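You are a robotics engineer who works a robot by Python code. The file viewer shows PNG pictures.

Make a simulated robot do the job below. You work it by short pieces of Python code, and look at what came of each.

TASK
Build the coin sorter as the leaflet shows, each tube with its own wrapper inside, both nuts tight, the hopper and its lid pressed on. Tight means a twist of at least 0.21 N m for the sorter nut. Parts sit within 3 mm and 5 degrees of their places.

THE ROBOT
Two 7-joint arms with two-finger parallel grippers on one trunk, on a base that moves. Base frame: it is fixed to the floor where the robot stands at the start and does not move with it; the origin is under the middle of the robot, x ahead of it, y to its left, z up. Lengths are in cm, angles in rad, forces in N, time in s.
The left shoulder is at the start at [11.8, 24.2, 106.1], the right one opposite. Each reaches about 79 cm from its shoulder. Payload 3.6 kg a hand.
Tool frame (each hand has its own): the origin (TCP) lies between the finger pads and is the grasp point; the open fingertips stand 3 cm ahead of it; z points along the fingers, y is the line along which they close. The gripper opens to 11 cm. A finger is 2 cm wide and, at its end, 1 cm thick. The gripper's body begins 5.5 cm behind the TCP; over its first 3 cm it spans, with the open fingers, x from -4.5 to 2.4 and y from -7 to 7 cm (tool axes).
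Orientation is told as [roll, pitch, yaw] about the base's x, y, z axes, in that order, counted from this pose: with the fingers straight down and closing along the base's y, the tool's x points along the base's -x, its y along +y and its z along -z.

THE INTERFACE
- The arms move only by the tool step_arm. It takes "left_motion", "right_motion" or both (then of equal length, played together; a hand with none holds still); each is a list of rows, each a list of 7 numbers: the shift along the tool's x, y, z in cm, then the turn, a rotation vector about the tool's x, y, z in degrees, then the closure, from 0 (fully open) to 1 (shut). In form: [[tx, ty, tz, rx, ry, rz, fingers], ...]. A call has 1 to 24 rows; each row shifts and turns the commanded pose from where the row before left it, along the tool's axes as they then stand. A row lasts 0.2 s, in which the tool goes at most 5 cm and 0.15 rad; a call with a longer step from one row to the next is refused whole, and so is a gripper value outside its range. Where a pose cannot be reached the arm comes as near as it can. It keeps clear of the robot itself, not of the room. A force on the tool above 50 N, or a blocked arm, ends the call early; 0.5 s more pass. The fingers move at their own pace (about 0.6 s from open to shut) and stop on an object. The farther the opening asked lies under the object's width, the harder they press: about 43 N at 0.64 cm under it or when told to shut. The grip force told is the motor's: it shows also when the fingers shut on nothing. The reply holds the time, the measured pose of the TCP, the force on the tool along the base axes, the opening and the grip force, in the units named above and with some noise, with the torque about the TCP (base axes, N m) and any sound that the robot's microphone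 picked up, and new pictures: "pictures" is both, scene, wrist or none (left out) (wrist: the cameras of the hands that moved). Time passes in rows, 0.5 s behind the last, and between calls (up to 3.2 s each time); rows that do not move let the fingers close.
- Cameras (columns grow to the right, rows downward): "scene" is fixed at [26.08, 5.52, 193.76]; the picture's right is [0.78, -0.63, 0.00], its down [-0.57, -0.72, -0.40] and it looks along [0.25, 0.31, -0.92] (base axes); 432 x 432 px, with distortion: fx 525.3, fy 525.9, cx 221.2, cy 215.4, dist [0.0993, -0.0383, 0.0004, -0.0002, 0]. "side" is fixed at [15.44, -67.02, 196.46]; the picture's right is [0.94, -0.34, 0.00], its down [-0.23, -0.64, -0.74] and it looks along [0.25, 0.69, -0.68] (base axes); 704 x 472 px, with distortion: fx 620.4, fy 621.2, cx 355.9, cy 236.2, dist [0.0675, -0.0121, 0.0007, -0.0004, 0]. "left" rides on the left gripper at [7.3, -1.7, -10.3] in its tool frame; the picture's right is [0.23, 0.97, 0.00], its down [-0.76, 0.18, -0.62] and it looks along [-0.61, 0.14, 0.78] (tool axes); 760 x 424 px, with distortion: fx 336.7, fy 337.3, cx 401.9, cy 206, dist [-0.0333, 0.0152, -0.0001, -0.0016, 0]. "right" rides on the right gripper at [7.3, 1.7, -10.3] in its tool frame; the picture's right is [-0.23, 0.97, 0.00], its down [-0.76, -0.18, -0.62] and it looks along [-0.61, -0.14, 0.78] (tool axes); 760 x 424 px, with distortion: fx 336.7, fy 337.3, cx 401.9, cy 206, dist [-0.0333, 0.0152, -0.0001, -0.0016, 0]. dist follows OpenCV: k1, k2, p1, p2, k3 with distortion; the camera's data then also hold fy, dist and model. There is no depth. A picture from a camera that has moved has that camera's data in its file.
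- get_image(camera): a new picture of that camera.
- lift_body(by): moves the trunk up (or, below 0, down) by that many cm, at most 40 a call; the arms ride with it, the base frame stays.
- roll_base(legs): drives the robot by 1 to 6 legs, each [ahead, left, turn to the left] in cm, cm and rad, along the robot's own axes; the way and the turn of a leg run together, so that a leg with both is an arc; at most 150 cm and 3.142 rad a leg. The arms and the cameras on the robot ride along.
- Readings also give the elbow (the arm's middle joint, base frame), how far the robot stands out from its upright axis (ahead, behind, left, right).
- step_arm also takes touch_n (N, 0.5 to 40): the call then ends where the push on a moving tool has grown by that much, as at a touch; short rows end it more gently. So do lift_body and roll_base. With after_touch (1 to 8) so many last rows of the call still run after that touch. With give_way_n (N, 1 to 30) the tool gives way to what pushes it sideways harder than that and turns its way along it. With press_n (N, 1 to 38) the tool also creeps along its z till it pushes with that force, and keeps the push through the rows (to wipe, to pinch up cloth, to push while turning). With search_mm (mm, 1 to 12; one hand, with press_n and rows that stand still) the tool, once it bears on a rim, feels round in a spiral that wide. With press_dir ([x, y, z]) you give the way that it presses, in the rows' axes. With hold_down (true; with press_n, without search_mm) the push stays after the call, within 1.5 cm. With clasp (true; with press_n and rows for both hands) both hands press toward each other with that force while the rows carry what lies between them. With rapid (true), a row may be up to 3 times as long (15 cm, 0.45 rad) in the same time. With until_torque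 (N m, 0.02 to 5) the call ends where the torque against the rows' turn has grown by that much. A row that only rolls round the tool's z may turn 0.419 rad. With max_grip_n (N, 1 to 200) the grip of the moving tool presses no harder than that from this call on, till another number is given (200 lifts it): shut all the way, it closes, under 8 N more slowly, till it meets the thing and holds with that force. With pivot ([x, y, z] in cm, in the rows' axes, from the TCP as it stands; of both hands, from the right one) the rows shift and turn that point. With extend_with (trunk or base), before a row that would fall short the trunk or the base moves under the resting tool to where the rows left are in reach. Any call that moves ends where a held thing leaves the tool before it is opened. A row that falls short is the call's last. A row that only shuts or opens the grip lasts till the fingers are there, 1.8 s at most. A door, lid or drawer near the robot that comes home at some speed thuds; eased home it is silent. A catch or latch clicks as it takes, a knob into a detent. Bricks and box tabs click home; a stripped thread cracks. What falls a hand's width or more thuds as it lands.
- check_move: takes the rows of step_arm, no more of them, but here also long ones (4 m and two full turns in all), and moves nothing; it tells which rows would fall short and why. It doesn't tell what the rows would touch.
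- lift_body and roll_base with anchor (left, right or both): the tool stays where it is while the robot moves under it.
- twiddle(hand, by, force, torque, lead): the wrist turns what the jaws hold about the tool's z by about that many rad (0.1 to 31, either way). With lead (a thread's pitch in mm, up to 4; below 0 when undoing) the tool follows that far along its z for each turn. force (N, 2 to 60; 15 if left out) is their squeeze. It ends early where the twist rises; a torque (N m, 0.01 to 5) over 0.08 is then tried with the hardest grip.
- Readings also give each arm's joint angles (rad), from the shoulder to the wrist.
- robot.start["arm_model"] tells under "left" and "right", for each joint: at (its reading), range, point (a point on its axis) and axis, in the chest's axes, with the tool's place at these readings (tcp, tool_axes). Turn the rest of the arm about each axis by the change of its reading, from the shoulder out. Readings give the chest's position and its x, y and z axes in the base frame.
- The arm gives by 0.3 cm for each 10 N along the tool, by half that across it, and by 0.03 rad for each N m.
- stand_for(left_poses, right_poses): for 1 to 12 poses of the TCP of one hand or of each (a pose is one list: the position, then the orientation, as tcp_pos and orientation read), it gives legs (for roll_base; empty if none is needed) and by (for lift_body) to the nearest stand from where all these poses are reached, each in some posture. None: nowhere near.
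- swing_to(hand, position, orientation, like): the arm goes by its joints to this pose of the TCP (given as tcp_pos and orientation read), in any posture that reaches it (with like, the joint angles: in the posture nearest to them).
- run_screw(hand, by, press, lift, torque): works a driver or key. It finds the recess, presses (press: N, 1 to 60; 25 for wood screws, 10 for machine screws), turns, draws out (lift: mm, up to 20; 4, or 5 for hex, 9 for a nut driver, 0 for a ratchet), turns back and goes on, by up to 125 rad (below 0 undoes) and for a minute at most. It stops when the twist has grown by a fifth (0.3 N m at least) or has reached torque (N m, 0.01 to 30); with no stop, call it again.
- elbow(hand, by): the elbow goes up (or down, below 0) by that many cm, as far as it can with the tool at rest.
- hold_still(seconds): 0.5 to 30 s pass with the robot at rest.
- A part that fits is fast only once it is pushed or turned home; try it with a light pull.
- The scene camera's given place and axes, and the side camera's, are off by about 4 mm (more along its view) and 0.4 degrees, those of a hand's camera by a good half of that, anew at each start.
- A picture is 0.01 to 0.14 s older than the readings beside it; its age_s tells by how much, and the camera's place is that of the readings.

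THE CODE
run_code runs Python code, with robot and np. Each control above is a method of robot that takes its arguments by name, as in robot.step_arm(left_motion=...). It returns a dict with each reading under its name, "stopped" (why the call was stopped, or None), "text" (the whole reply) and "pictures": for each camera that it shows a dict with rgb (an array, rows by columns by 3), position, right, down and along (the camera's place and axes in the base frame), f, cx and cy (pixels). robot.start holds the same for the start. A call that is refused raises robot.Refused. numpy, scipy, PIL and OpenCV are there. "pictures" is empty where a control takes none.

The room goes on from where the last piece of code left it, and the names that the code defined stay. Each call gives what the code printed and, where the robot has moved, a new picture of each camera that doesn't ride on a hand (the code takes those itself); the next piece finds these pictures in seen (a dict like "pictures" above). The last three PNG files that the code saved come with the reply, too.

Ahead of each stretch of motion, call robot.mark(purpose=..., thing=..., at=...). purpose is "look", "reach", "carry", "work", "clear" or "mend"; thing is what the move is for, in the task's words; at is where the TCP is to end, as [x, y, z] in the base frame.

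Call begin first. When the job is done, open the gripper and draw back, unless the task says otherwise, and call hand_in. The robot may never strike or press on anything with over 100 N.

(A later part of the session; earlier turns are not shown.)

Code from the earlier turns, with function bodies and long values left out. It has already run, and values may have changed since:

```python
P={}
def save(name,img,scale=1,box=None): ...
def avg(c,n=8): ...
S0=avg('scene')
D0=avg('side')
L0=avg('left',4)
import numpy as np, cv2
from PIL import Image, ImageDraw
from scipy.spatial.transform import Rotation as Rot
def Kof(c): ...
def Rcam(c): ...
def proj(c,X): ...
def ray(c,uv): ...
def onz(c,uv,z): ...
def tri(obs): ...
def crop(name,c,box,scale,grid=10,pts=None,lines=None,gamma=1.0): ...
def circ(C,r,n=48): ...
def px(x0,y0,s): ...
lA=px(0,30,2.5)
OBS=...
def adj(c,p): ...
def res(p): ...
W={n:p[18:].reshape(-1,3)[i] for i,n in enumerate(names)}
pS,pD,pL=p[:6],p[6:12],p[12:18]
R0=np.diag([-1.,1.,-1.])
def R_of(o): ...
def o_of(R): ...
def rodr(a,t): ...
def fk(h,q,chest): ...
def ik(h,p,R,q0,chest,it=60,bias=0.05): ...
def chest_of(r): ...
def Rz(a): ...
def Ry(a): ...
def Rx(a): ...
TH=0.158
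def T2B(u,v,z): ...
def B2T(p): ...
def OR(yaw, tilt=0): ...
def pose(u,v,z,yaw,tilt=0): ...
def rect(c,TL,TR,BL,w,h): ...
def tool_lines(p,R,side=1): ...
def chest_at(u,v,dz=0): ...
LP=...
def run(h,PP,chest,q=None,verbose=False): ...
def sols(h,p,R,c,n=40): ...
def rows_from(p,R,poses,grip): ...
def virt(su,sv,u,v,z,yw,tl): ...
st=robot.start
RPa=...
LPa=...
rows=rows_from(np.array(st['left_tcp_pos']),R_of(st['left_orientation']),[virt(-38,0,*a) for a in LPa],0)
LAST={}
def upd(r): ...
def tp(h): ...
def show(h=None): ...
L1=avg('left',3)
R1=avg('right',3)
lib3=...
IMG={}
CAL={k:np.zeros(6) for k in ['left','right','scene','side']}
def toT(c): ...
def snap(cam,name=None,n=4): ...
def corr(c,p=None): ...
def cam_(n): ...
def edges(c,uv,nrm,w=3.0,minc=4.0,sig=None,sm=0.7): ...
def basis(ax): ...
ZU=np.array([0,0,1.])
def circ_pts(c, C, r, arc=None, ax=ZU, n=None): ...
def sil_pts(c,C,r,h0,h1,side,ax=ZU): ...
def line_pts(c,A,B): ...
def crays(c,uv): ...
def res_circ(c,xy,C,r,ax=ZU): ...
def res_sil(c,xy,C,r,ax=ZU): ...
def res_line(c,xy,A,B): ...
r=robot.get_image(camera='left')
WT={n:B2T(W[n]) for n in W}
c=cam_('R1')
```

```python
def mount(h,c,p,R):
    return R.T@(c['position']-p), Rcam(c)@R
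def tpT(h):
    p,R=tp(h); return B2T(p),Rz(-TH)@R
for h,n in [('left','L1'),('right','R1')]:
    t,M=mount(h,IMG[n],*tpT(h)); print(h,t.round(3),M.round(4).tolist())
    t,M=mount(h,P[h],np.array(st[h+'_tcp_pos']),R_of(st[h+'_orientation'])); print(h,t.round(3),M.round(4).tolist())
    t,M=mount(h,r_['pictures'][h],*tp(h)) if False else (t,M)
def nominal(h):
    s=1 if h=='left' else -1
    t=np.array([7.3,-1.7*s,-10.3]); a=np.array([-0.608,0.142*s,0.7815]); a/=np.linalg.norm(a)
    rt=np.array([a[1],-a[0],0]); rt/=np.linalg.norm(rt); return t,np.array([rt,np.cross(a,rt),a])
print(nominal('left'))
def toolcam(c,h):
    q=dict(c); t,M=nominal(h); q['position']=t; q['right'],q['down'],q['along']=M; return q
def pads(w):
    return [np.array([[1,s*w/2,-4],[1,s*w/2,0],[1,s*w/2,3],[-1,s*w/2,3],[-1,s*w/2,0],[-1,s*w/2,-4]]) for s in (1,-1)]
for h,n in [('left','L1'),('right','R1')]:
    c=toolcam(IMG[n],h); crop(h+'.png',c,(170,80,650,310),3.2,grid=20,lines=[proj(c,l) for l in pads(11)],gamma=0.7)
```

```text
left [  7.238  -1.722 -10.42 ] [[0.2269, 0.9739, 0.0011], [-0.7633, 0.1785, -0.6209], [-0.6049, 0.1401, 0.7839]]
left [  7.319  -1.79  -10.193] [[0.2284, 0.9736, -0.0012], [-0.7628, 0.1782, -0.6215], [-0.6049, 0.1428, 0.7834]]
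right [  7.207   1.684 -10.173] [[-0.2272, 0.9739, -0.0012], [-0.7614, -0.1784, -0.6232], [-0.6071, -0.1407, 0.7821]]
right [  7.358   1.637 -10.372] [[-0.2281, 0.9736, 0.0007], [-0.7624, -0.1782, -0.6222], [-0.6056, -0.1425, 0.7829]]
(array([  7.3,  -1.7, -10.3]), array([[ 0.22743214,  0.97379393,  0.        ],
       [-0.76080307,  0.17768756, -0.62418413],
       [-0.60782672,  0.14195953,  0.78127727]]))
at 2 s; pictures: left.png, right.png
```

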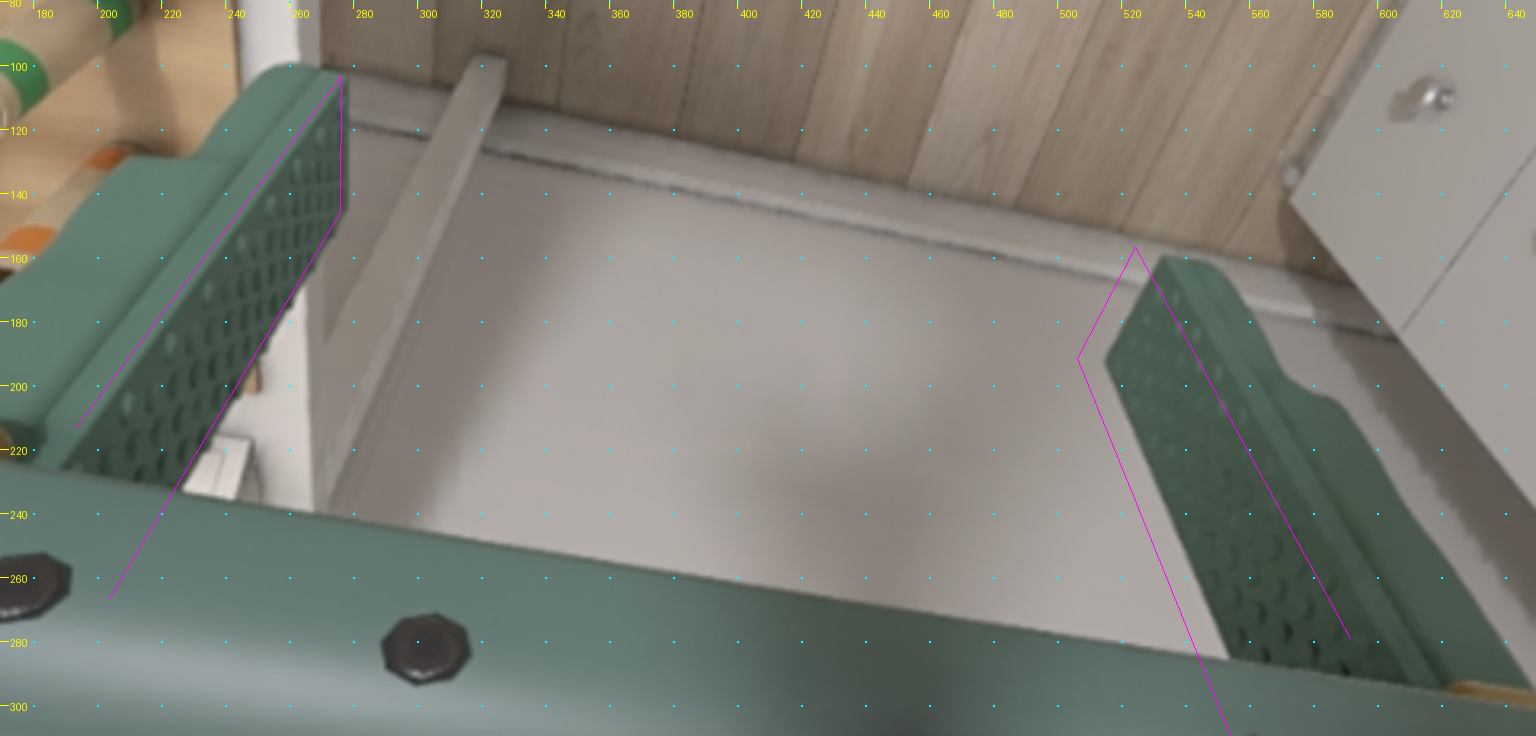

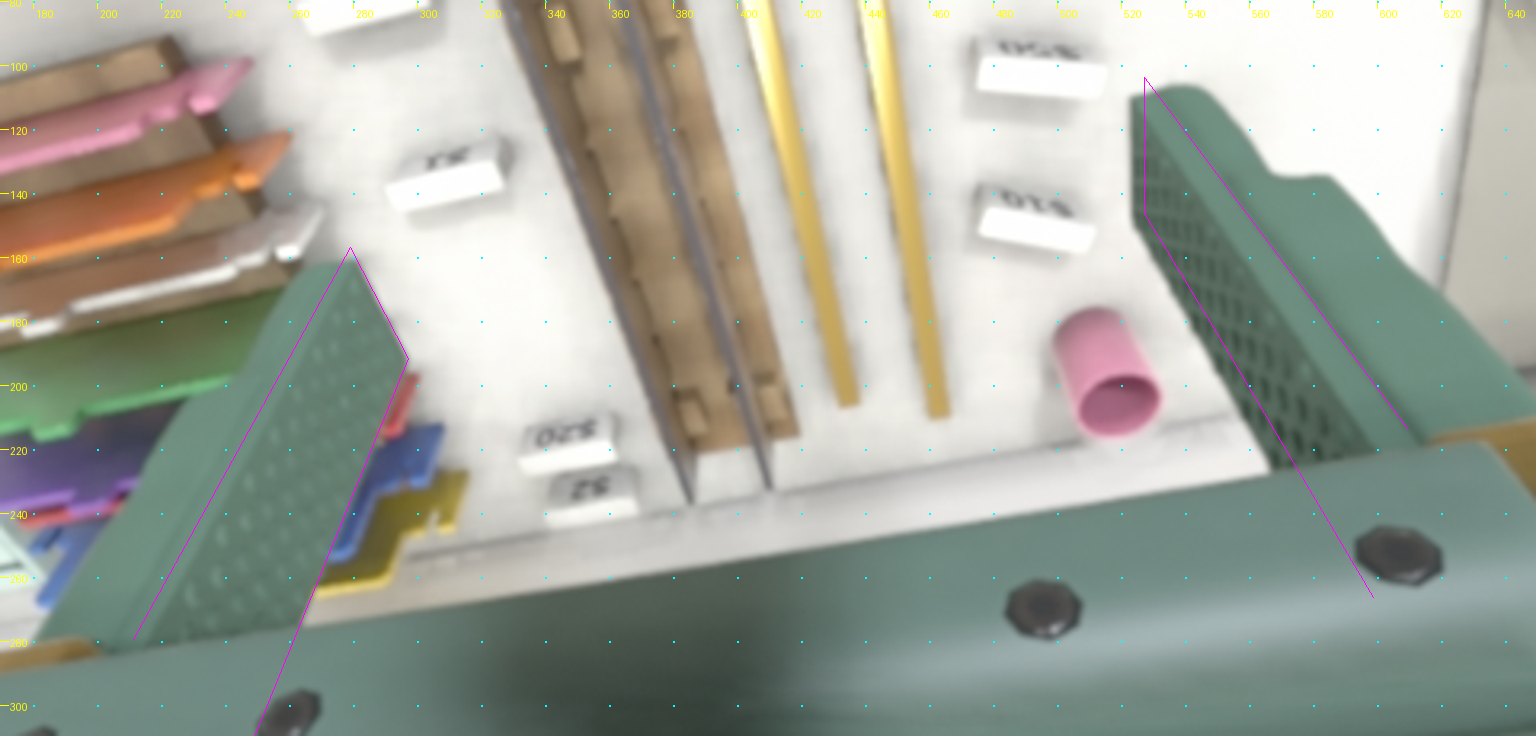

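```python
lib4=r'''
def nominal(h):
    s=1 if h=='left' else -1
    t=np.array([7.3,-1.7*s,-10.3]); a=np.array([-0.6056,0.1415*s,0.783]); a/=np.linalg.norm(a)
    rt=np.array([a[1],-a[0],0]); rt/=np.linalg.norm(rt); return t,np.array([rt,np.cross(a,rt),a])
def tcp_of(c):
    t,M=nominal(c['cam']); R=Rcam(c).T@M; return c['position']-R@t,R
def toolcam(c,cal=True):
    q=dict(c); t,M=nominal(c['cam']); q['position']=t; q['right'],q['down'],q['along']=M
    return corr(q) if cal else q
def fcam(base,p):
    M=base['M']; q={'f':base['f'],'position':base['position']+M.T@p[:3]}
    w=p[3:]; K=np.array([[0,-w[2],w[1]],[w[2],0,-w[0]],[-w[1],w[0],0]])
    q['right'],q['down'],q['along']=(np.eye(3)-K+0.5*K@K)@M
    return q
def setv(n,val,sd=None,force=False):
    if force or n not in VAR: VAR[n]=float(val)
    if sd is not None and (force or n not in PRI): PRI[n]=(float(val),sd)
def cvars(img,tool=False):
    cam=IMG[img]['cam']; v=[f'{cam}.c{i}' for i in range(6)]
    if cam in('left','right') and not tool:
        for i in range(6): setv(f'{img}.n{i}',0,NOISE[0] if i<3 else NOISE[1])
        v+=[f'{img}.n{i}' for i in range(6)]
    return v
def cam_(img):
    x=np.array([VAR[k] for k in cvars(img)]); return corr(IMG[img],x[:6]+(x[6:] if len(x)>6 else 0))
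def addf(key,img,names,fn,sd,tool=False):
    c=toolcam(IMG[img],False) if tool else IMG[img]
    FAC[(img,key)]=dict(base=dict(M=Rcam(c),position=c['position'],f=c['f']),cv=cvars(img,tool),ov=list(names),fn=fn,sd=sd)
def fres(F,x):
    n=len(F['cv']); p=x[:6]+(x[6:12] if n==12 else 0)
    return F['fn'](fcam(F['base'],p),*x[n:])
def solve(it=4,only=None,fixed=(),verbose=False):
    Fs={k:F for k,F in FAC.items() if only is None or only(k)}
    names=sorted({n for F in Fs.values() for n in F['cv']+F['ov']}|({n for l in LIN.values() for n in l[0]} if only is None else set()))
    names=[n for n in names if not any(n.startswith(f) for f in fixed)]
    ix={n:i for i,n in enumerate(names)}; N=len(names)
    for _ in range(it):
        H=np.eye(N)*1e-3; g=np.zeros(N)
        for n,i in ix.items():
            if n in PRI: m,s=PRI[n]; H[i,i]+=1/s**2; g[i]+=(VAR[n]-m)/s**2
        for (co,val,s) in LIN.values():
            e=(sum(VAR[n]*a for n,a in co.items())-val)/s; J=np.zeros(N)
            for n,a in co.items():
                if n in ix: J[ix[n]]=a/s
            nz=np.nonzero(J)[0]; H[np.ix_(nz,nz)]+=np.outer(J[nz],J[nz]); g+=J*e
        for k,F in Fs.items():
            vs=F['cv']+F['ov']; x=np.array([VAR[n] for n in vs]); r=fres(F,x); cols=[];idx=[];cache={}
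            for j,n in enumerate(vs):
                if n not in ix: continue
                if len(F['cv'])==12 and 6<=j<12 and (j-6) in cache: col=cache[j-6]
                else:
                    y=x.copy(); y[j]+=1e-5; col=(fres(F,y)-r)/1e-5; cache[j]=col
                cols.append(col); idx.append(ix[n])
            F['r']=r
            if not idx: continue
            J=np.array(cols).T; w=1/(1+(r/F.get('rob',0.7))**2)/F['sd']**2
            np.add.at(H,np.ix_(idx,idx),J.T@(J*w[:,None])); np.add.at(g,idx,J.T@(w*r))
        d=-np.linalg.solve(H,g)
        for n,i in ix.items(): VAR[n]+=d[i]
    S=np.sqrt(np.diag(np.linalg.inv(H)))
    for n,i in ix.items(): SD[n]=S[i]
    for cam in CAL: CAL[cam]=np.array([VAR[f'{cam}.c{i}'] for i in range(6)])
def pv(pref):
    print(pref,' '.join(f"{n.split('.',1)[1]}={VAR[n]:.3f}({SD.get(n,9):.3f})" for n in VAR if n.startswith(pref+'.')))
def esd(n): return 0.25*np.sqrt(max(n,6)/6)
def add_pt(img,names,uv,key=None,sd=0.5,tool=False,off=(0,0,0)):
    xy=crays(IMG[img],[uv])[0]; off=np.array(off,float)
    def fn(c,*X):
        Y=np.array([c['right'],c['down'],c['along']])@(np.array(X)+off-c['position']); return (Y[:2]/Y[2]-xy[:2])*c['f']
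    addf(key or 'pt:'+names[0],img,names,fn,sd,tool); FAC[(img,key or 'pt:'+names[0])]['rob']=1.5
def keep(uv,ok,mask):
    if mask is not None: ok=ok&mask(uv)
    return uv[ok]
def add_circ(img,o,z='zt',r='r',arc=None,w=2.5,mask=None,minc=4,tool=False,dz=0):
    names=[o+'.u',o+'.v',z if '.' in z else o+'.'+z,r if '.' in r else o+'.'+r]; x=[VAR[n] for n in names]
    c=toolcam(IMG[img]) if tool else cam_(img); key=f'c:{o}:{z}:{r}'; FAC.pop((img,key),None)
    uv,nr=circ_pts(c,np.array(x[:3])+[0,0,dz],x[3],arc); e=keep(*edges(c,uv,nr,w,minc),mask)
    if len(e)<4: return
    xy=crays(c,e); addf(key,img,names,lambda c,u,v,z,r:res_circ(c,xy,np.array([u,v,z+dz]),r),esd(len(e)),tool); FAC[(img,key)]['e']=e
def add_sil(img,o,z0,z1,r='r',sides=(1,-1),w=2.5,mask=None,minc=4):
    names=[o+'.u',o+'.v',r if '.' in r else o+'.'+r]; x=[VAR[n] for n in names]; c=cam_(img)
    for s in sides:
        key=f's:{o}:{r}:{s}'; FAC.pop((img,key),None)
        uv,nr=sil_pts(c,np.array([x[0],x[1],0]),x[2],z0,z1,s); e=keep(*edges(c,uv,nr,w,minc),mask)
        if len(e)<3: continue
        xy=crays(c,e); addf(key,img,names,lambda c,u,v,r,xy=xy:res_sil(c,xy,np.array([u,v,0.]),r),esd(len(e))*1.3); FAC[(img,key)]['e']=e
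def cyl_lines(c,o,z0='zb',z1='zt',r='r'):
    g=lambda k:VAR[k if '.' in k else o+'.'+k] if isinstance(k,str) else k
    u,v=g('u'),g('v'); L=[proj(c,circ([u,v,g(z1)],g(r))),circ_pts(c,np.array([u,v,g(z0)]),g(r),arc=(-85,85),n=90)[0]]
    return L+[sil_pts(c,np.array([u,v,0]),g(r),g(z0),g(z1),s)[0] for s in(1,-1)]
def view(name,img,box,scale,lines=None,gamma=1.0,showe=True,grid=20,c=None):
    c=c or cam_(img); im=crop(None,c,box,scale,grid=grid,lines=lines,gamma=gamma); d=ImageDraw.Draw(im)
    if showe:
        for (i,k),F in FAC.items():
            if i==img and 'e' in F:
                rr=fres(F,np.array([VAR[n] for n in F['cv']+F['ov']]))
                for (u,v),r in zip(F['e'],rr):
                    X,Y=(u-int(box[0])+.5)*scale,(v-int(box[1])+.5)*scale; d.ellipse([X-1,Y-1,X+1,Y+1],fill=(0,255,0) if abs(r)<0.6 else (255,0,0))
    im.save(name)
def boxof(c,X,m=25):
    uv=proj(c,X); H,Wd=c['rgb'].shape[:2]
    return (max(0,int(uv[:,0].min()-m)),max(0,int(uv[:,1].min()-m)),min(Wd,int(uv[:,0].max()+m)),min(H,int(uv[:,1].max()+m)))
'''
open('lib4.py','w').write(lib4); exec(lib4)
VAR={};PRI={};FAC={};LIN={};SD={}; NOISE=(0.04,0.001)
for cam in CAL:
    sd=[0.22]*3+[0.004]*3 if cam in('left','right') else [0.4,0.4,0.8,0.007,0.007,0.007]
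    for i in range(6): setv(f'{cam}.c{i}',0,sd[i]); VAR[f'{cam}.c{i}']=CAL[cam][i]
imn=dict(S='S0',D='D0',L='L0')
def newpt(n,X):
    for k,x in zip(['u','v','zt'],X): setv(f'{n}.{k}',x)
def pn(n): return [n+'.u',n+'.v',n+'.zt']
for n in OBS:
    newpt(n,WT[n])
    for k,uv in OBS[n].items(): add_pt(imn[k],pn(n),uv,sd=0.5 if k!='L' else 0.8)
l1=px(0,0,4); r1=px(420,0,4)
for n,XY in dict(yellow=(410,53),t_orange=(335,431),t_green=(408,608),w_green=(640,451),nut1=(535,635),g_L=(190,456),r_L=(220,740),b_FL=(238,196)).items(): add_pt('L1',pn(n),l1(*XY),sd=0.8)
for n,XY in dict(t_pink=(399,827),knob=(380,132),matM_FR=(655,141)).items(): add_pt('R1',pn(n),r1(*XY),sd=0.8)
newpt('w_blue',[-1.3,26.2,89.2]); add_pt('L1',pn('w_blue'),l1(563,130),sd=0.8); add_pt('L0',pn('w_blue'),lA(1455,332),sd=0.8)
# fingers
setv('fing.hw',0.96,0.05); setv('fing.tip',3.0,0.08); setv('fing.half',5.5,0.04)
fl=px(170,80,3.2)
def add_fing(img,sx,sy,uv):
    xy=crays(IMG[img],[uv])[0]
    def fn(c,hw,tip,half):
        Y=np.array([c['right'],c['down'],c['along']])@(np.array([sx*hw,sy*half,tip])-c['position']); return (Y[:2]/Y[2]-xy[:2])*c['f']
    addf(f'f{sx}{sy}',img,['fing.hw','fing.tip','fing.half'],fn,0.7,tool=True); FAC[(img,f'f{sx}{sy}')]['rob']=5
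for img,pts in [('L1',[(348,78),(347,208),(1162,255),(1105,361)]),('R1',[(356,260),(409,361),(1130,98),(1133,217)])]:
    for (sx,sy),XY in zip([(1,-1),(-1,-1),(1,1),(-1,1)],pts): add_fing(img,sx,sy,fl(*XY))
import time; t0=time.time(); solve(10); print(time.time()-t0)
for k in ['left','right','scene','side','fing','L0','L1','R1','t_pink','t_green','t_orange','w_blue','p_pink','p_red','rodL_top','rodR_top','matM_FR','matR_NR','knob','lid']: pv(k)
for k,F in FAC.items():
    if np.abs(F['r']).max()>1.2: print(k,F['r'].round(1))
```

```text
0.4617793560028076
left c0=-0.255(0.051) c1=-0.105(0.062) c2=0.383(0.099) c3=-0.005(0.003) c4=0.001(0.003) c5=-0.002(0.002)
right c0=0.105(0.061) c1=0.004(0.070) c2=-0.329(0.103) c3=0.002(0.003) c4=-0.002(0.003) c5=-0.002(0.002)
scene c0=0.067(0.310) c1=0.120(0.319) c2=1.080(0.241) c3=-0.003(0.003) c4=-0.002(0.003) c5=-0.005(0.002)
side c0=-0.042(0.322) c1=0.053(0.340) c2=-0.375(0.406) c3=-0.006(0.002) c4=0.002(0.002) c5=0.002(0.002)
fing hw=0.925(0.013) tip=2.975(0.073) half=5.508(0.033)
L0 n0=0.009(0.038) n1=0.024(0.037) n2=0.004(0.039) n3=-0.001(0.001) n4=0.000(0.001) n5=-0.000(0.001)
L1 n0=0.003(0.039) n1=-0.008(0.038) n2=-0.004(0.039) n3=0.000(0.001) n4=-0.000(0.001) n5=0.000(0.001)
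R1 n0=-0.012(0.039) n1=-0.011(0.039) n2=0.001(0.040) n3=0.000(0.001) n4=-0.000(0.001) n5=-0.000(0.001)
t_pink u=40.142(0.272) v=-26.267(0.137) zt=84.187(0.342)
t_green u=12.186(0.117) v=18.457(0.104) zt=87.595(0.160)
t_orange u=7.385(0.107) v=18.387(0.100) zt=87.652(0.153)
w_blue u=-1.028(0.091) v=25.870(0.096) zt=88.840(0.143)
p_pink u=0.258(0.132) v=7.585(0.115) zt=81.930(0.253)
p_red u=0.299(0.122) v=-0.209(0.102) zt=81.961(0.223)
rodL_top u=0.338(0.138) v=11.282(0.090) zt=97.345(0.192)
rodR_top u=0.433(0.142) v=-11.568(0.165) zt=94.035(0.315)
matM_FR u=22.931(0.168) v=-18.541(0.161) zt=80.147(0.347)
matR_NR u=-4.371(0.118) v=-32.086(0.125) zt=79.992(0.208)
knob u=20.820(0.151) v=-25.564(0.125) zt=81.670(0.336)
lid u=20.870(0.203) v=-25.626(0.156) zt=80.132(0.364)
at 2 s; pictures: none, as the robot has not moved
```

```python
lib5=r'''
def ORT(yaw,tilt=0): return Rz(np.radians(yaw))@Ry(-np.radians(tilt))@R0
def now(h): return tcp_of(snap(h,None,1))
def clo(w): return float(np.clip(1-w/11.0,0,1))
GRIP={'left':0.0,'right':0.0}
def B(p): return [round(float(x),1) for x in T2B(*p)]
def mark(purpose,thing,p): robot.mark(purpose=purpose,thing=thing,at=B(p))
def path(p0,R0_,wps,step=3.5,rot=0.125,blend=3.0,n=None,ease=True):
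    # wps: list of (p,R); rounded corners, eased ends
    from scipy.ndimage import gaussian_filter1d
    P=[np.array(p0,float)]+[np.array(w[0],float) for w in wps]; Rs=[R0_]+[w[1] for w in wps]
    rv=[Rot.from_matrix(Rs[i+1]@Rs[i].T).as_rotvec() for i in range(len(wps))]
    d=np.array([max(np.linalg.norm(P[i+1]-P[i])/step,np.linalg.norm(rv[i])/rot,1e-3) for i in range(len(wps))])
    T=np.r_[0,np.cumsum(d)]; sg=blend/step/2.5; pad=3*sg if len(wps)>1 else 0
    tt=np.arange(-pad-0.01,T[-1]+pad+0.02,0.01)
    fr=np.stack([np.clip((tt-T[i])/d[i],0,1) for i in range(len(wps))],1)
    if len(wps)>1 and sg>0: fr=gaussian_filter1d(fr,sg/0.01,axis=0,mode='nearest')
    sp=np.r_[0,np.cumsum(np.abs(np.diff(fr,axis=0))@d)]
    N=n or int(np.ceil(T[-1]+(1.5 if ease else 0)))
    N=max(N,1); x=np.arange(1,N+1)/N
    if ease:
        a=min(0.45,1.5/N); v=1/(1-a)
        x=np.where(x<a,v*x*x/(2*a),np.where(x>1-a,1-v*(1-x)**2/(2*a),v*(x-a/2)))
    out=[]
    for s in x*sp[-1]:
        f=np.array([np.interp(s,sp,fr[:,i]) for i in range(len(wps))]); R=R0_
        for i in range(len(wps)): R=Rot.from_rotvec(rv[i]*f[i]).as_matrix()@R
        out.append((P[0]+f@np.diff(P,axis=0),R))
    out[-1]=(P[-1],Rs[-1]); return out
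def mkrows(h,wps,g=None,gfrom=0.0,start=None,extra=(),**kw):
    p0,R0_=start or now(h); ps=path(p0,R0_,wps,**kw); g=GRIP[h] if g is None else g
    gs=[g if (i+1)/len(ps)>gfrom else GRIP[h] for i in range(len(ps))]
    rows=rows_from(p0,R0_,ps,gs)+[[0,0,0,0,0,0,float(e)] for e in extra]
    return rows,ps
def play(h,rows,**kw):
    r=None
    for i in range(0,len(rows),24):
        r=upd(robot.step_arm(**{h+'_motion':rows[i:i+24]},**kw)); GRIP[h]=rows[i:i+24][-1][6]
        if r['stopped']: break
    say(r,h); return r
def say(r,h=None):
    keys=set(r.keys())
    for l in r['text'].split('\n'):
        if l.split(':')[0] not in keys or 'sound' in l or 'heard' in l: print('   >',l)
    if r['stopped']: print('   STOPPED',r['stopped'])
    for hh in ([h] if h else ['left','right']):
        p,R=now(hh); print(hh,'t',r['clock'],'T',p.round(2),'rpy',np.degrees(o_of(R)).round(2),'F',r[hh+'_wrist_force'],'M',r[hh+'_moment'],'w',r[hh+'_gripper_width'],'g',r[hh+'_grip_force'],'elb',B2T(r[hh+'_elbow']).round(0),'q',np.round(r[hh+'_joint angles'],2).tolist(),'chest',r['chest position'][2])
def chk(h,rows):
    t=robot.check_move(**{h+'_motion':rows[:24]})['text']
    if 'every row' not in t: print('CHECK',t); return False
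    return True
def go(h,wps,g=None,gfrom=0.0,extra=(),opts={},**kw):
    rows,ps=mkrows(h,wps,g,gfrom,extra=extra,**kw)
    assert chk(h,rows)
    print(len(rows),'rows ->',np.round(wps[-1][0],2)); return play(h,rows,**opts)
def V(o,z='zt'): return np.array([VAR[o+'.u'],VAR[o+'.v'],VAR[z if '.' in z else o+'.'+z] if isinstance(z,str) else z])
UP=lambda d:np.array([0,0,d],float)
'''
open('lib5.py','w').write(lib5); exec(lib5)
c=cam_('R1'); print('table back edge',onz(c,r1(0,935),79.7),onz(c,r1(540,840),79.7))
c=cam_('S1'); print(onz(c,(350,162),79.7),onz(c,(420,215),79.7))
setv('tab.z',79.7); setv('mat.z',80.0)
setv('t_pink.r',1.7)
for im in ['R1','S0','D0']:
    add_circ(im,'t_pink'); add_sil(im,'t_pink',80.2,83.8); add_circ(im,'t_pink',z='tab.z',arc=(-70,70))
solve(4); pv('t_pink'); pv('tab')
Rg=ORT(25,25); G=V('t_pink')-UP(1.0); Pg=G-1.8*Rg[:,2]
rows,ps=mkrows('right',[(Pg-7*Rg[:,2],Rg)],clo(5.6))
print(np.round(rows,2)); print(chk('right',rows+mkrows('right',[(Pg,Rg)],start=ps[-1])[0]))
view('a.png','R1',(470,150,570,240),10,lines=cyl_lines(cam_('R1'),'t_pink','tab.z'))
```

```text
table back edge [ 45.88496151 -39.78872776  79.7       ] [ 45.81869877 -20.23487119  79.7       ]
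[ 45.17511    -12.36031927  79.7       ] [ 44.73661101 -32.64469692  79.7       ]
t_pink u=40.220(0.181) v=-26.251(0.094) zt=84.114(0.209) r=1.516(0.010)
tab z=79.441(0.229)
[[-0.78  0.37  0.66 -0.24 -1.09 -1.1   0.49]
 [-2.12  0.98  1.87 -0.67 -3.   -3.03  0.49]
 [-2.25  0.92  2.17 -0.73 -3.27 -3.31  0.49]
 [-2.17  0.77  2.31 -0.73 -3.27 -3.31  0.49]
 [-2.08  0.61  2.44 -0.73 -3.27 -3.31  0.49]
 [-1.97  0.47  2.56 -0.73 -3.27 -3.31  0.49]
 [-1.84  0.32  2.67 -0.73 -3.27 -3.31  0.49]
 [-1.56  0.17  2.55 -0.67 -3.   -3.03  0.49]
 [-0.52  0.02  0.96 -0.24 -1.09 -1.1   0.49]]
True
at 2 s; pictures: scene, side, a.png
```

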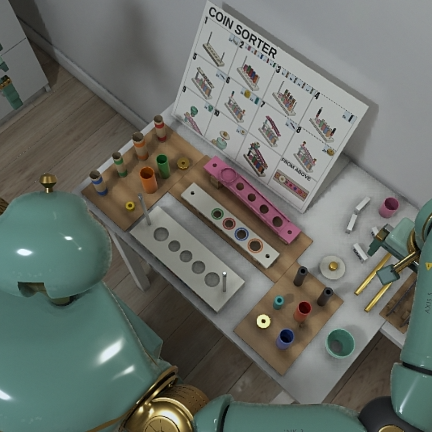

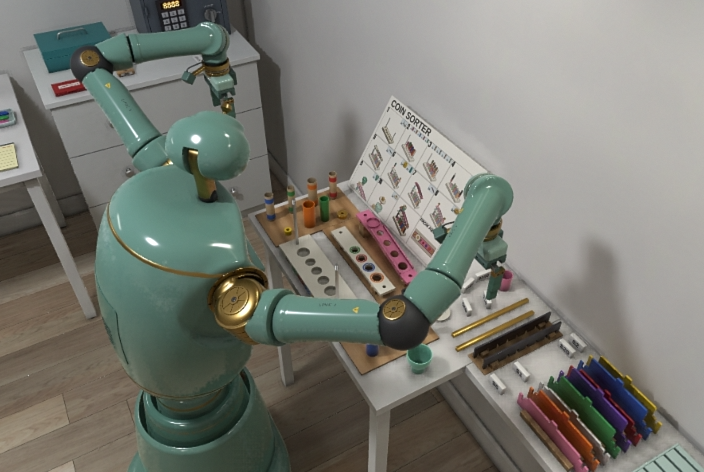

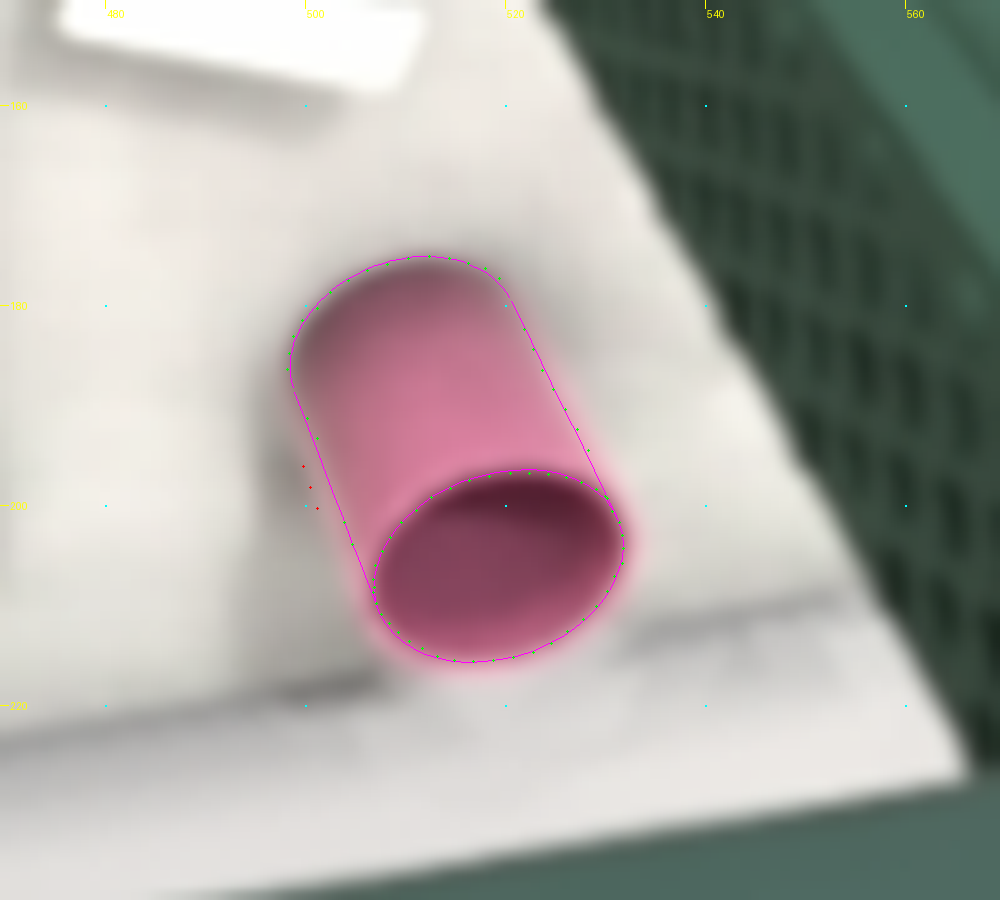

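```python
for k in [k for k in FAC if k[1].startswith(('c:t_pink','s:t_pink'))]: del FAC[k]
mark('reach','pink cup tube',Pg)
r=go('right',[(Pg-7*Rg[:,2],Rg)],clo(5.6))
snap('right','R2'); print(Pg-7*Rg[:,2], B2T(r['right_tcp_pos']))
VAR['t_pink.r']=1.65
c=cam_('R2'); view('a.png','R2',(200,0,600,280),3.5,lines=cyl_lines(c,'t_pink','tab.z'))
```

```text
9 rows -> [ 36.85 -27.82  91.09]
right t 4.8 T [ 36.72 -27.71  91.05] rpy [ -0.3  -25.07  25.02] F [-0.4, 0.3, -1.0] M [-0.05, 0.02, -0.01] w 5.63 g 0.0 elb [  2. -40. 105.] q [1.77, 0.6, -1.32, 1.04, -2.17, 1.52, 2.68] chest 106.64
[ 36.84984412 -27.82281013  91.08972852] [ 36.85926298 -27.83629344  91.13      ]
at 5 s; pictures: scene, side, a.png
```

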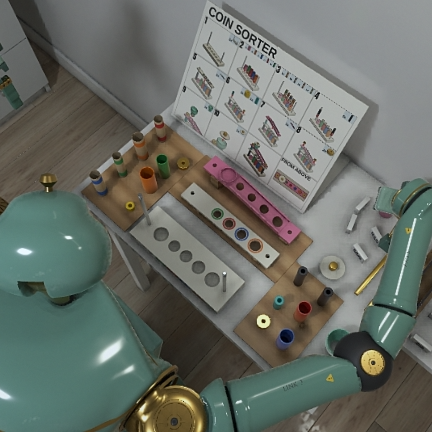

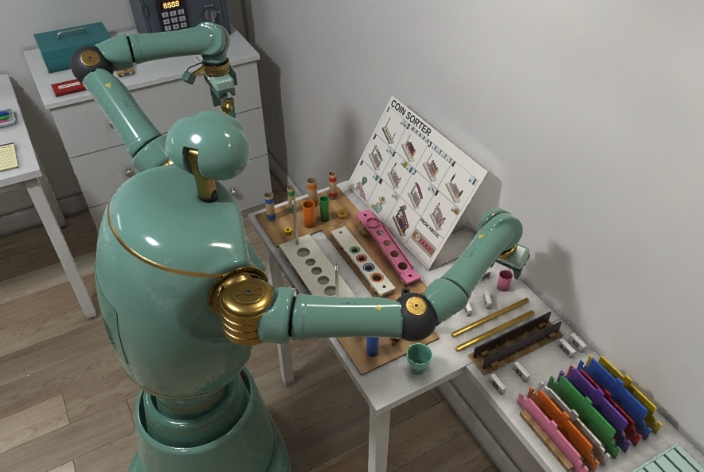

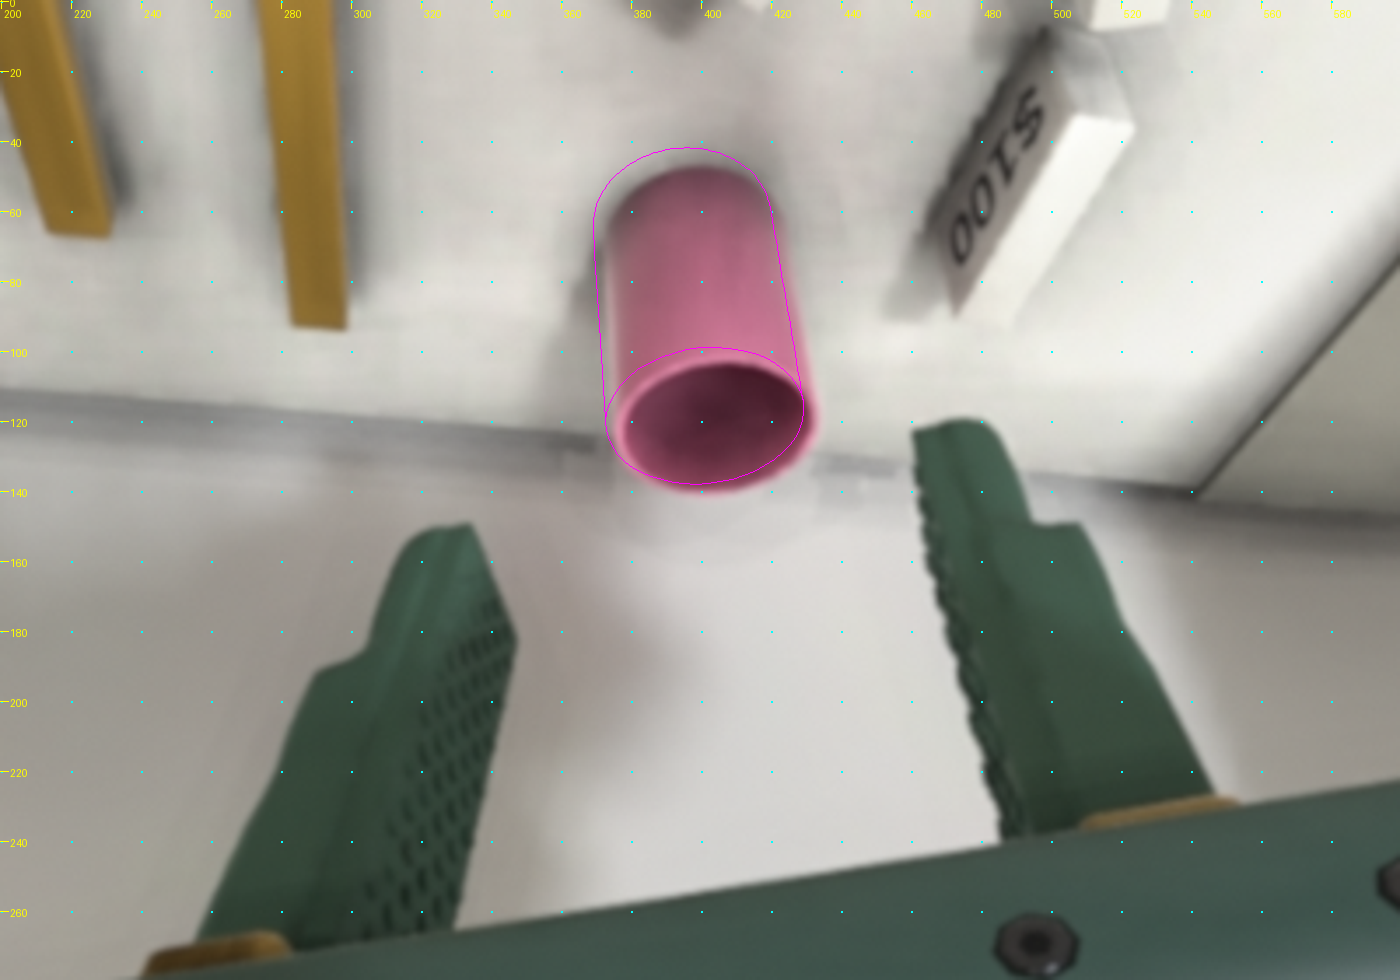

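```python
for i in range(3):
    rr=robot.get_image(camera='right'); c=toT(rr['pictures']['right']); c['cam']='right'; p,R=tcp_of(c); print(p.round(3),np.degrees(o_of(R)).round(3),rr['pictures']['right']['age_s'],rr['taken'] if np.ndim(rr['taken'])==0 and len(str(rr['taken']))<200 else type(rr['taken']))
p,R=tpT('right'); print('reading',p.round(3),np.degrees(o_of(R)).round(3))
p,R,_,_=fk('right',LAST['right_joint angles'],chest_of(LAST)); print('fk',B2T(p).round(3),np.degrees(o_of(Rz(-TH)@R)).round(3))
p,R=tcp_of(IMG['L1']); print('L1',p.round(3),np.degrees(o_of(R)).round(3))
p,R=now('left'); print('Lnow',p.round(3),np.degrees(o_of(R)).round(3))
p,R=tpT('left'); print('Lread',p.round(3),np.degrees(o_of(R)).round(3))
a=snap('left',None,1); b=snap('left',None,1); print(np.abs(a['rgb']-b['rgb']).mean())
g0=cv2.cvtColor(IMG['L1']['rgb'],cv2.COLOR_RGB2GRAY)[0:200,0:220]; g1=cv2.cvtColor(a['rgb'],cv2.COLOR_RGB2GRAY)[0:200,0:220]
print(cv2.phaseCorrelate(g0,g1))
print(LAST['text'])
```

```text
[ 36.72  -27.707  91.052] [ -0.301 -25.074  25.024] 0.044 
[ 36.72  -27.707  91.052] [ -0.301 -25.074  25.024] 0.044 
[ 36.72  -27.707  91.052] [ -0.301 -25.074  25.024] 0.044 
reading [ 36.859 -27.836  91.13 ] [ -0.286 -24.924  25.038]
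fk [ 36.774 -27.705  91.167] [ -0.241 -25.031  24.97 ]
L1 [ -3.959  46.094 107.38 ] [ 0.268 -0.171 -0.266]
Lnow [ -4.144  46.266 107.437] [ 0.252 -0.229 -0.252]
Lread [ -3.837  46.209 107.26 ] [ 0.344 -0.115 -0.229]
1.484494
((-0.4121448247845052, -0.02673027531729133), 0.9445318565368652)
clock: 4.8
left_tcp_pos: [32.37, 85.57, 107.26]
left_orientation: [0.006, -0.002, 0.154]
left_wrist_force: [0.1, -0.8, -0.6]
left_moment: [0.01, 0.0, 0.02]
left_gripper_width: 11.0
left_grip_force: 0.0
left_joint angles: [0.805, 2.342, -0.36, 2.032, 2.862, -1.847, 0.684]
left_elbow: [3.46, 81.74, 125.81]
right_tcp_pos: [84.21, 18.85, 91.13]
right_orientation: [-0.005, -0.435, 0.595]
right_wrist_force: [-0.4, 0.3, -1.0]
right_moment: [-0.05, 0.02, -0.01]
right_gripper_width: 5.63
right_grip_force: 0.0
right_joint angles: [1.77, 0.599, -1.316, 1.038, -2.175, 1.522, 2.676]
right_elbow: [51.93, 1.58, 104.91]
right joints allow a turn about the tool's z of: [0.349, -5.76]
trunk travel left (down, up): [-18.0, 58.3]
robot x, y, heading: [6.87, 34.26, 0.157]
stands out: [77.3, 31.0, 54.5, 46.4]
chest position: [16.94, 35.98, 106.64]
chest axes: [[0.9498, 0.1471, -0.276], [-0.1531, 0.9882, 0.0001], [0.2728, 0.0422, 0.9611]]
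at 5 s; pictures: none, as the robot has not moved
```

```python
lib6=r'''
def kupd(h,p,R,v=0.09**2,vr=0.001**2):
    E=EST[h]; k=E['v']/(E['v']+v); E['p']=E['p']+k*(p-E['p']); E['v']*=1-k
    k=E['vr']/(E['vr']+vr); E['R']=Rot.from_rotvec(k*Rot.from_matrix(R@E['R'].T).as_rotvec()).as_matrix()@E['R']; E['vr']*=1-k
def rawcam(h):
    c=toT(robot.get_image(camera=h)['pictures'][h]); c['cam']=h; return c
def now(h): return EST[h]['p'].copy(),EST[h]['R'].copy()
def after(r,moved):
    # moved: {hand: rows or None (unknown motion)}
    upd(r)
    for h in ['left','right']:
        E=EST[h]
        if h in moved:
            rows=moved[h]
            if rows is None or r['stopped']: E['v']=1e4; E['vr']=1e2; E['pred']=None
            else:
                L=0;A=0
                for w in rows:
                    E['p']=E['p']+E['R']@np.array(w[:3]); E['R']=E['R']@Rot.from_rotvec(np.radians(w[3:6])).as_matrix(); L+=np.linalg.norm(w[:3]); A+=np.linalg.norm(w[3:6])
                E['pred']=(E['p'].copy(),E['R'].copy())
                E['v']+=min(0.12,0.02+0.004*L+0.002*A)**2; E['vr']+=min(0.006,0.001+0.0002*L+0.0001*A)**2
        else: E['v']+=0.015**2; E['vr']+=0.0004**2
        a=tpT(h); b=tcp_of(rawcam(h))
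        if h in moved and E['pred'] is not None:
            dv=(a[0]+b[0])/2-E['p']; E['inn']=dv
            if np.linalg.norm(dv)>0.35: E['v']+=dv@dv
        kupd(h,*a); kupd(h,*b)
    return r
def hsnap(h,name,n=4):
    q=snap(h,name,n); t,M=nominal(h); E=EST[h]
    q['position']=E['p']+E['R']@t; q['right'],q['down'],q['along']=M@E['R'].T
    for i in range(6): setv(f'{name}.n{i}',0,max(np.sqrt(E['v']),0.05) if i<3 else 0.001,force=True)
    q['w']=LAST[h+'_gripper_width']
    return q
def pose_of(img): return tcp_of(corr(IMG[img],np.array([VAR[f'{img}.n{i}'] for i in range(6)])))
def refine(img):
    h=IMG[img]['cam']; p,R=pose_of(img); print('refine',(p-EST[h]['p']).round(3)); EST[h]['p']=p; EST[h]['R']=R; EST[h]['v']=0.04**2
def play(h,rows,**kw):
    r=None; special=any(k in kw for k in('press_n','give_way_n','search_mm','extend_with'))
    for i in range(0,len(rows),24):
        r=robot.step_arm(**{h+'_motion':rows[i:i+24]},**kw); GRIP[h]=rows[i:i+24][-1][6]
        after(r,{h:None if special else rows[i:i+24]})
        if r['stopped']: break
    say(r,h); return r
def say(r,h=None):
    keys=set(r.keys())
    for l in r['text'].split('\n'):
        if (l.split(':')[0] not in keys or 'sound' in l or 'heard' in l) and 'joints allow' not in l: print('   >',l)
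    for k in keys-set(robot.start.keys()):
        if 'joints allow' not in k: print('   +',k,r[k])
    if r['stopped']: print('   STOPPED',r['stopped'])
    for hh in ([h] if h else ['left','right']):
        p,R=now(hh); print(hh,'t',r['clock'],'T',p.round(2),'rpy',np.degrees(o_of(R)).round(2),'F',r[hh+'_wrist_force'],'M',r[hh+'_moment'],'w',r[hh+'_gripper_width'],'g',r[hh+'_grip_force'],'elb',B2T(r[hh+'_elbow']).round(0),'q',np.round(r[hh+'_joint angles'],2).tolist(),'inn',np.round(EST[hh].get('inn',0),2))
'''
open('lib6.py','w').write(lib6); exec(lib6)
EST={}
for h in ['left','right']:
    p,R=tpT(h); EST[h]=dict(p=p,R=R,v=0.09**2,vr=1e-6); kupd(h,*tcp_of(rawcam(h)))
kupd('left',*tcp_of(IMG['L1']))
NOISE=(0.09,0.001)
for im in ['L0','L1','R1']:
    for i in range(3): PRI[f'{im}.n{i}']=(0,0.09)
hsnap('right','R2')
VAR['t_pink.r']=1.65; setv('t_pink.ri',1.5)
def fit_tube(img,o,zb,ws=(6,2.5,1.5),bottom=True,sil=None,mask=None,near=True,far=True,sides=(1,-1),it=3):
    for w in ws:
        z0=VAR[zb if '.' in zb else o+'.'+zb]; z1=VAR[o+'.zt']; a,b=sil or (z0+0.4,z1-0.3)
        add_sil(img,o,a,b,w=w,mask=mask,sides=sides)
        if bottom: add_circ(img,o,z=zb,arc=(-65,65),w=w,mask=mask)
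        if near: add_circ(img,o,r='ri',arc=(-75,75),w=w,mask=mask)
        if far: add_circ(img,o,arc=(110,250),w=w,mask=mask)
        solve(it,only=lambda k:k[0]==img or ':'+o in k[1],fixed=('left.','right.','scene.','side.','fing.'))
fit_tube('R2','t_pink','tab.z'); solve(3)
for k in ['t_pink','tab','right','R2']: pv(k)
c=cam_('R2'); view('a.png','R2',(340,20,460,160),8,lines=cyl_lines(c,'t_pink','tab.z'))
```

```text
t_pink u=40.026(0.267) v=-26.213(0.103) zt=84.531(0.258) r=1.581(0.031) ri=1.506(0.032)
tab z=80.101(0.337)
right c0=0.078(0.052) c1=-0.014(0.067) c2=-0.388(0.098) c3=-0.000(0.003) c4=-0.001(0.003) c5=-0.002(0.002)
R2 n0=-0.024(0.058) n1=-0.029(0.059) n2=-0.007(0.063) n3=0.000(0.001) n4=-0.000(0.001) n5=-0.000(0.001)
at 5 s; pictures: a.png
```

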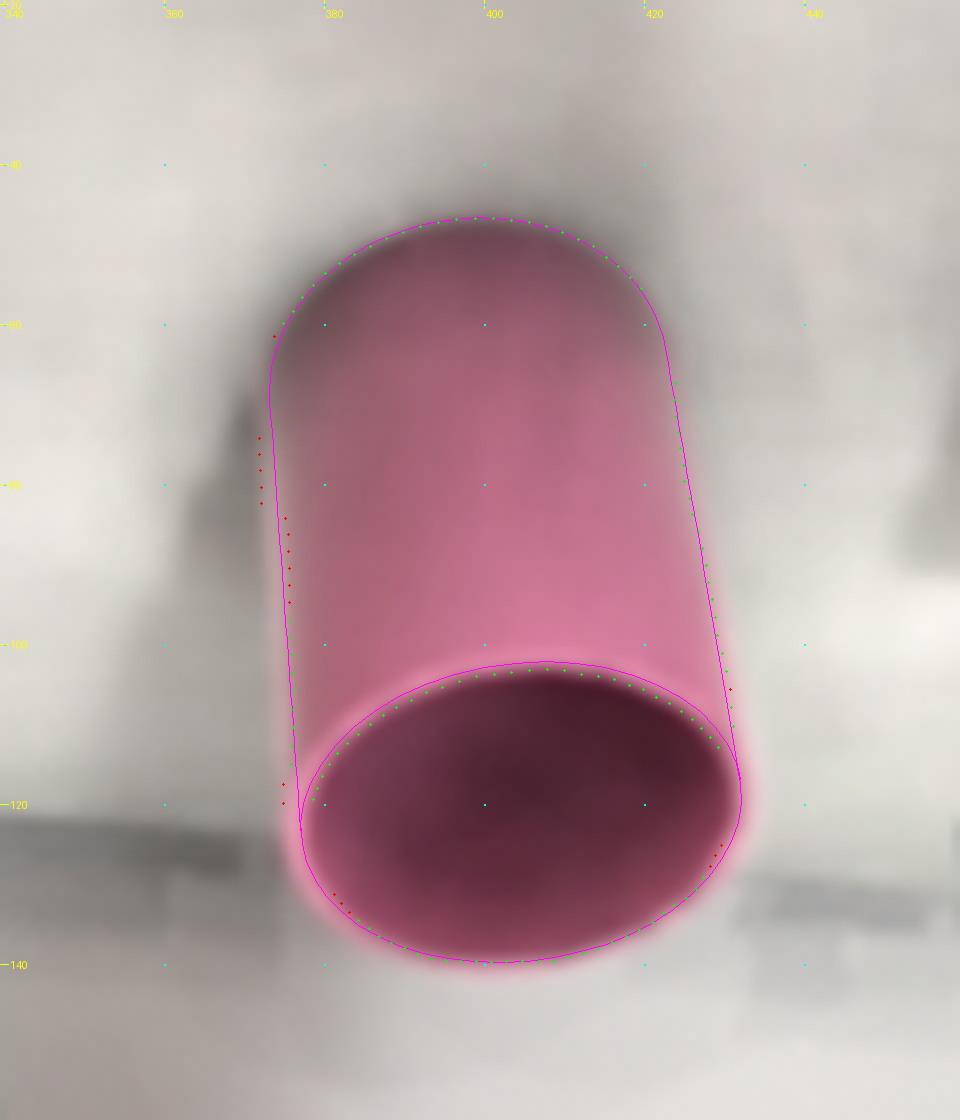

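```python
lib7=r'''
MODE=['rgb']
def feat_img(c):
    m=MODE[0]; key='_f_'+m
    a=np.asarray(c['rgb'],np.float32)
    if m=='rgb': return a
    if m=='chr': return a-a.mean(2,keepdims=True)
    if m=='lin':
        l=(a/255)**2.2; return (l*255).astype(np.float32)
_edges0=edges
def edges(c,uv,nrm,w=3.0,minc=4.0,sig=None,sm=0.7):
    if len(uv)==0: return uv,np.zeros(0,bool)
    return _edges0({'rgb':feat_img(c)},uv,nrm,w,minc*(0.5 if MODE[0]=='chr' else 1),sig,sm)
def tie(a,b,d=0.0,sd=0.01):
    if b not in VAR: VAR[b]=VAR[a]-d
    LIN[(a,b)]=({a:1,b:-1},d,sd)
'''
open('lib7.py','w').write(lib7); exec(lib7)
for n in ['p_pink','p_green','p_red','p_blue','p_orange','b_FL','b_NL','b_FR','b_NR']: tie(n+'.zt','base.z')
for n in ['rodL_bot','rodR_bot']: tie(n+'.zt','base.z',0,0.15)
for n in ['matR_NR','matR_NL','matR_FR','matM_FR','matL_NL']: tie(n+'.zt','mat.z',0,0.05)
tie('mat.z','tab.z',0.3,0.08)
for n in ['t_green','t_red','t_blue','t_orange']: tie(n+'.zt','tube.z',0,0.02)
for n in ['w_green','w_red','w_blue','w_orange']: tie(n+'.zt','wrap.z',0,0.05)
for n in ['g_L','g_R','g_green','g_red','g_blue','g_orange']: tie(n+'.zt','guide.z')
tie('black1.zt','black2.zt')
def fit_tube(img,o,zb,ws=(6,2.5,1.5),bottom=True,sil=None,mask=None,near=True,far=True,sides=(1,-1),it=3,mode='chr'):
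    for w in ws:
        z0=VAR[zb if '.' in zb else o+'.'+zb]; z1=VAR[o+'.zt']; a,b=sil or (z0+0.4,z1-0.3)
        MODE[0]=mode; add_sil(img,o,a,b,w=w,mask=mask,sides=sides)
        if bottom: add_circ(img,o,z=zb,arc=(-65,65),w=w,mask=mask)
        if far: add_circ(img,o,arc=(110,250),w=w,mask=mask)
        MODE[0]='rgb'
        if near: add_circ(img,o,r='ri',arc=(-75,75),w=w,mask=mask)
        solve(it,only=lambda k:k[0]==img or ':'+o in k[1],fixed=('left.','right.','scene.','side.','fing.'))
fit_tube('R2','t_pink','tab.z',ws=(2.5,2))
for im in ['R1','S0','D0']: fit_tube(im,'t_pink','tab.z',ws=(1.5,),near=False,far=(im=='R1'))
solve(4)
for k in ['t_pink','tab','mat','base','tube','wrap','guide','right','R2','p_pink']: pv(k)
c=cam_('R2'); view('a.png','R2',(340,20,460,160),8,lines=cyl_lines(c,'t_pink','tab.z'))
```

```text
t_pink u=40.057(0.123) v=-26.193(0.065) zt=84.462(0.120) r=1.639(0.009) ri=1.536(0.014)
tab z=80.123(0.134)
mat z=80.346(0.137)
base z=82.206(0.134)
tube z=87.913(0.127)
wrap z=89.090(0.134)
guide z=82.434(0.139)
right c0=0.081(0.046) c1=0.002(0.064) c2=-0.390(0.094) c3=0.001(0.003) c4=-0.001(0.003) c5=-0.002(0.002)
R2 n0=-0.015(0.056) n1=-0.081(0.055) n2=0.042(0.058) n3=0.000(0.001) n4=-0.000(0.001) n5=-0.000(0.001)
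p_pink u=0.201(0.112) v=7.565(0.099) zt=82.206(0.135)
at 5 s; pictures: a.png
```

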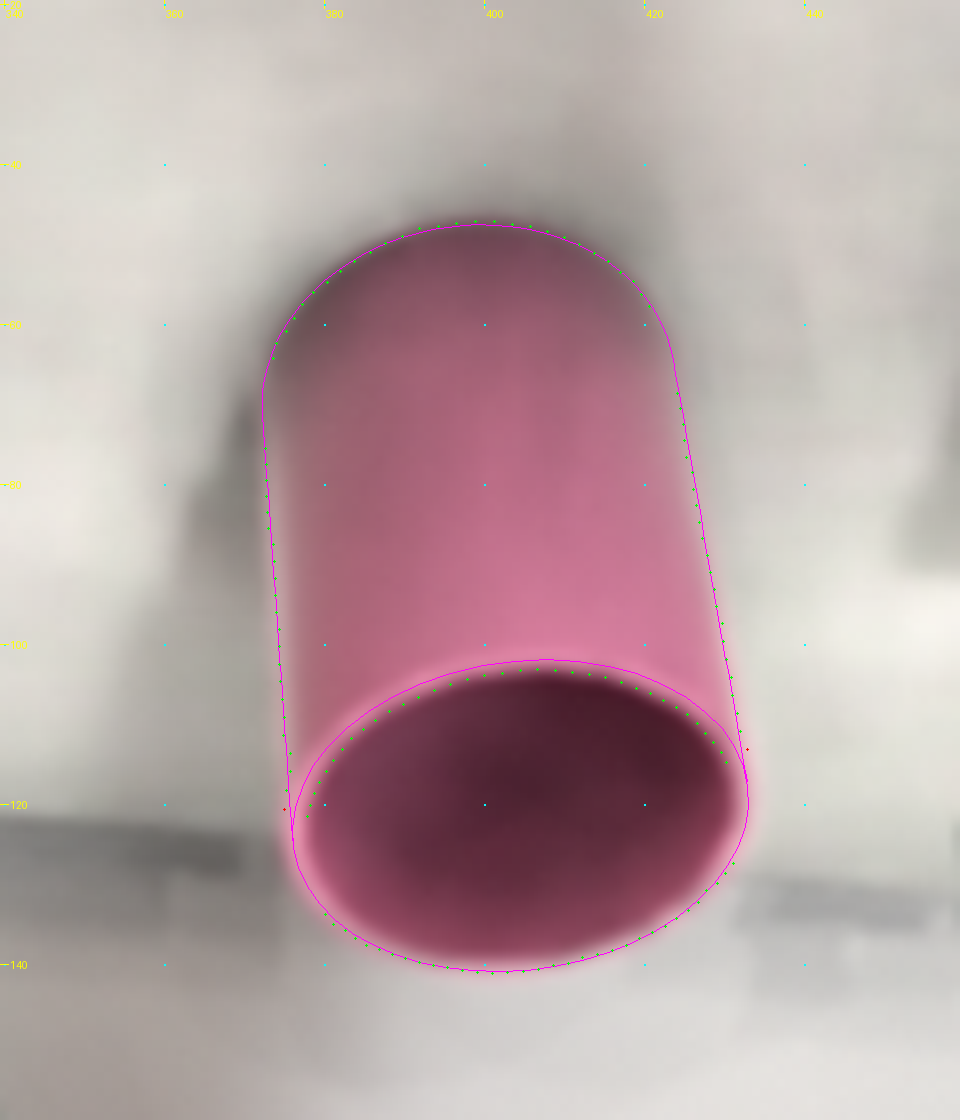

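```python
refine('R2')
G=V('t_pink')-UP(1.0); Pg=G-1.8*Rg[:,2]
mark('reach','pink cup tube',Pg)
r=go('right',[(Pg,Rg)],extra=[GRIP['right'],1.0],step=2.5,opts=dict(max_grip_n=14))
hsnap('right','R3')
c=cam_('R3'); view('a.png','R3',(250,0,560,280),4,lines=cyl_lines(c,'t_pink','tab.z'))
```

```text
refine [ 0.    -0.008 -0.096]
7 rows -> [ 39.37 -26.51  85.09]
   + left_mean force [0.11, -0.01, -0.09]
   + right_mean force [0.11, -0.25, 0.07]
right t 8.3 T [ 39.36 -26.56  85.12] rpy [  0.16 -24.95  24.88] F [0.3, -0.1, 1.3] M [0.02, 0.03, 0.01] w 3.22 g 11.2 elb [  4. -36. 102.] q [1.68, 0.46, -1.3, 0.8, -2.15, 1.4, 2.61] inn [-0.01 -0.1   0.04]
at 8 s; pictures: scene, side, a.png
```

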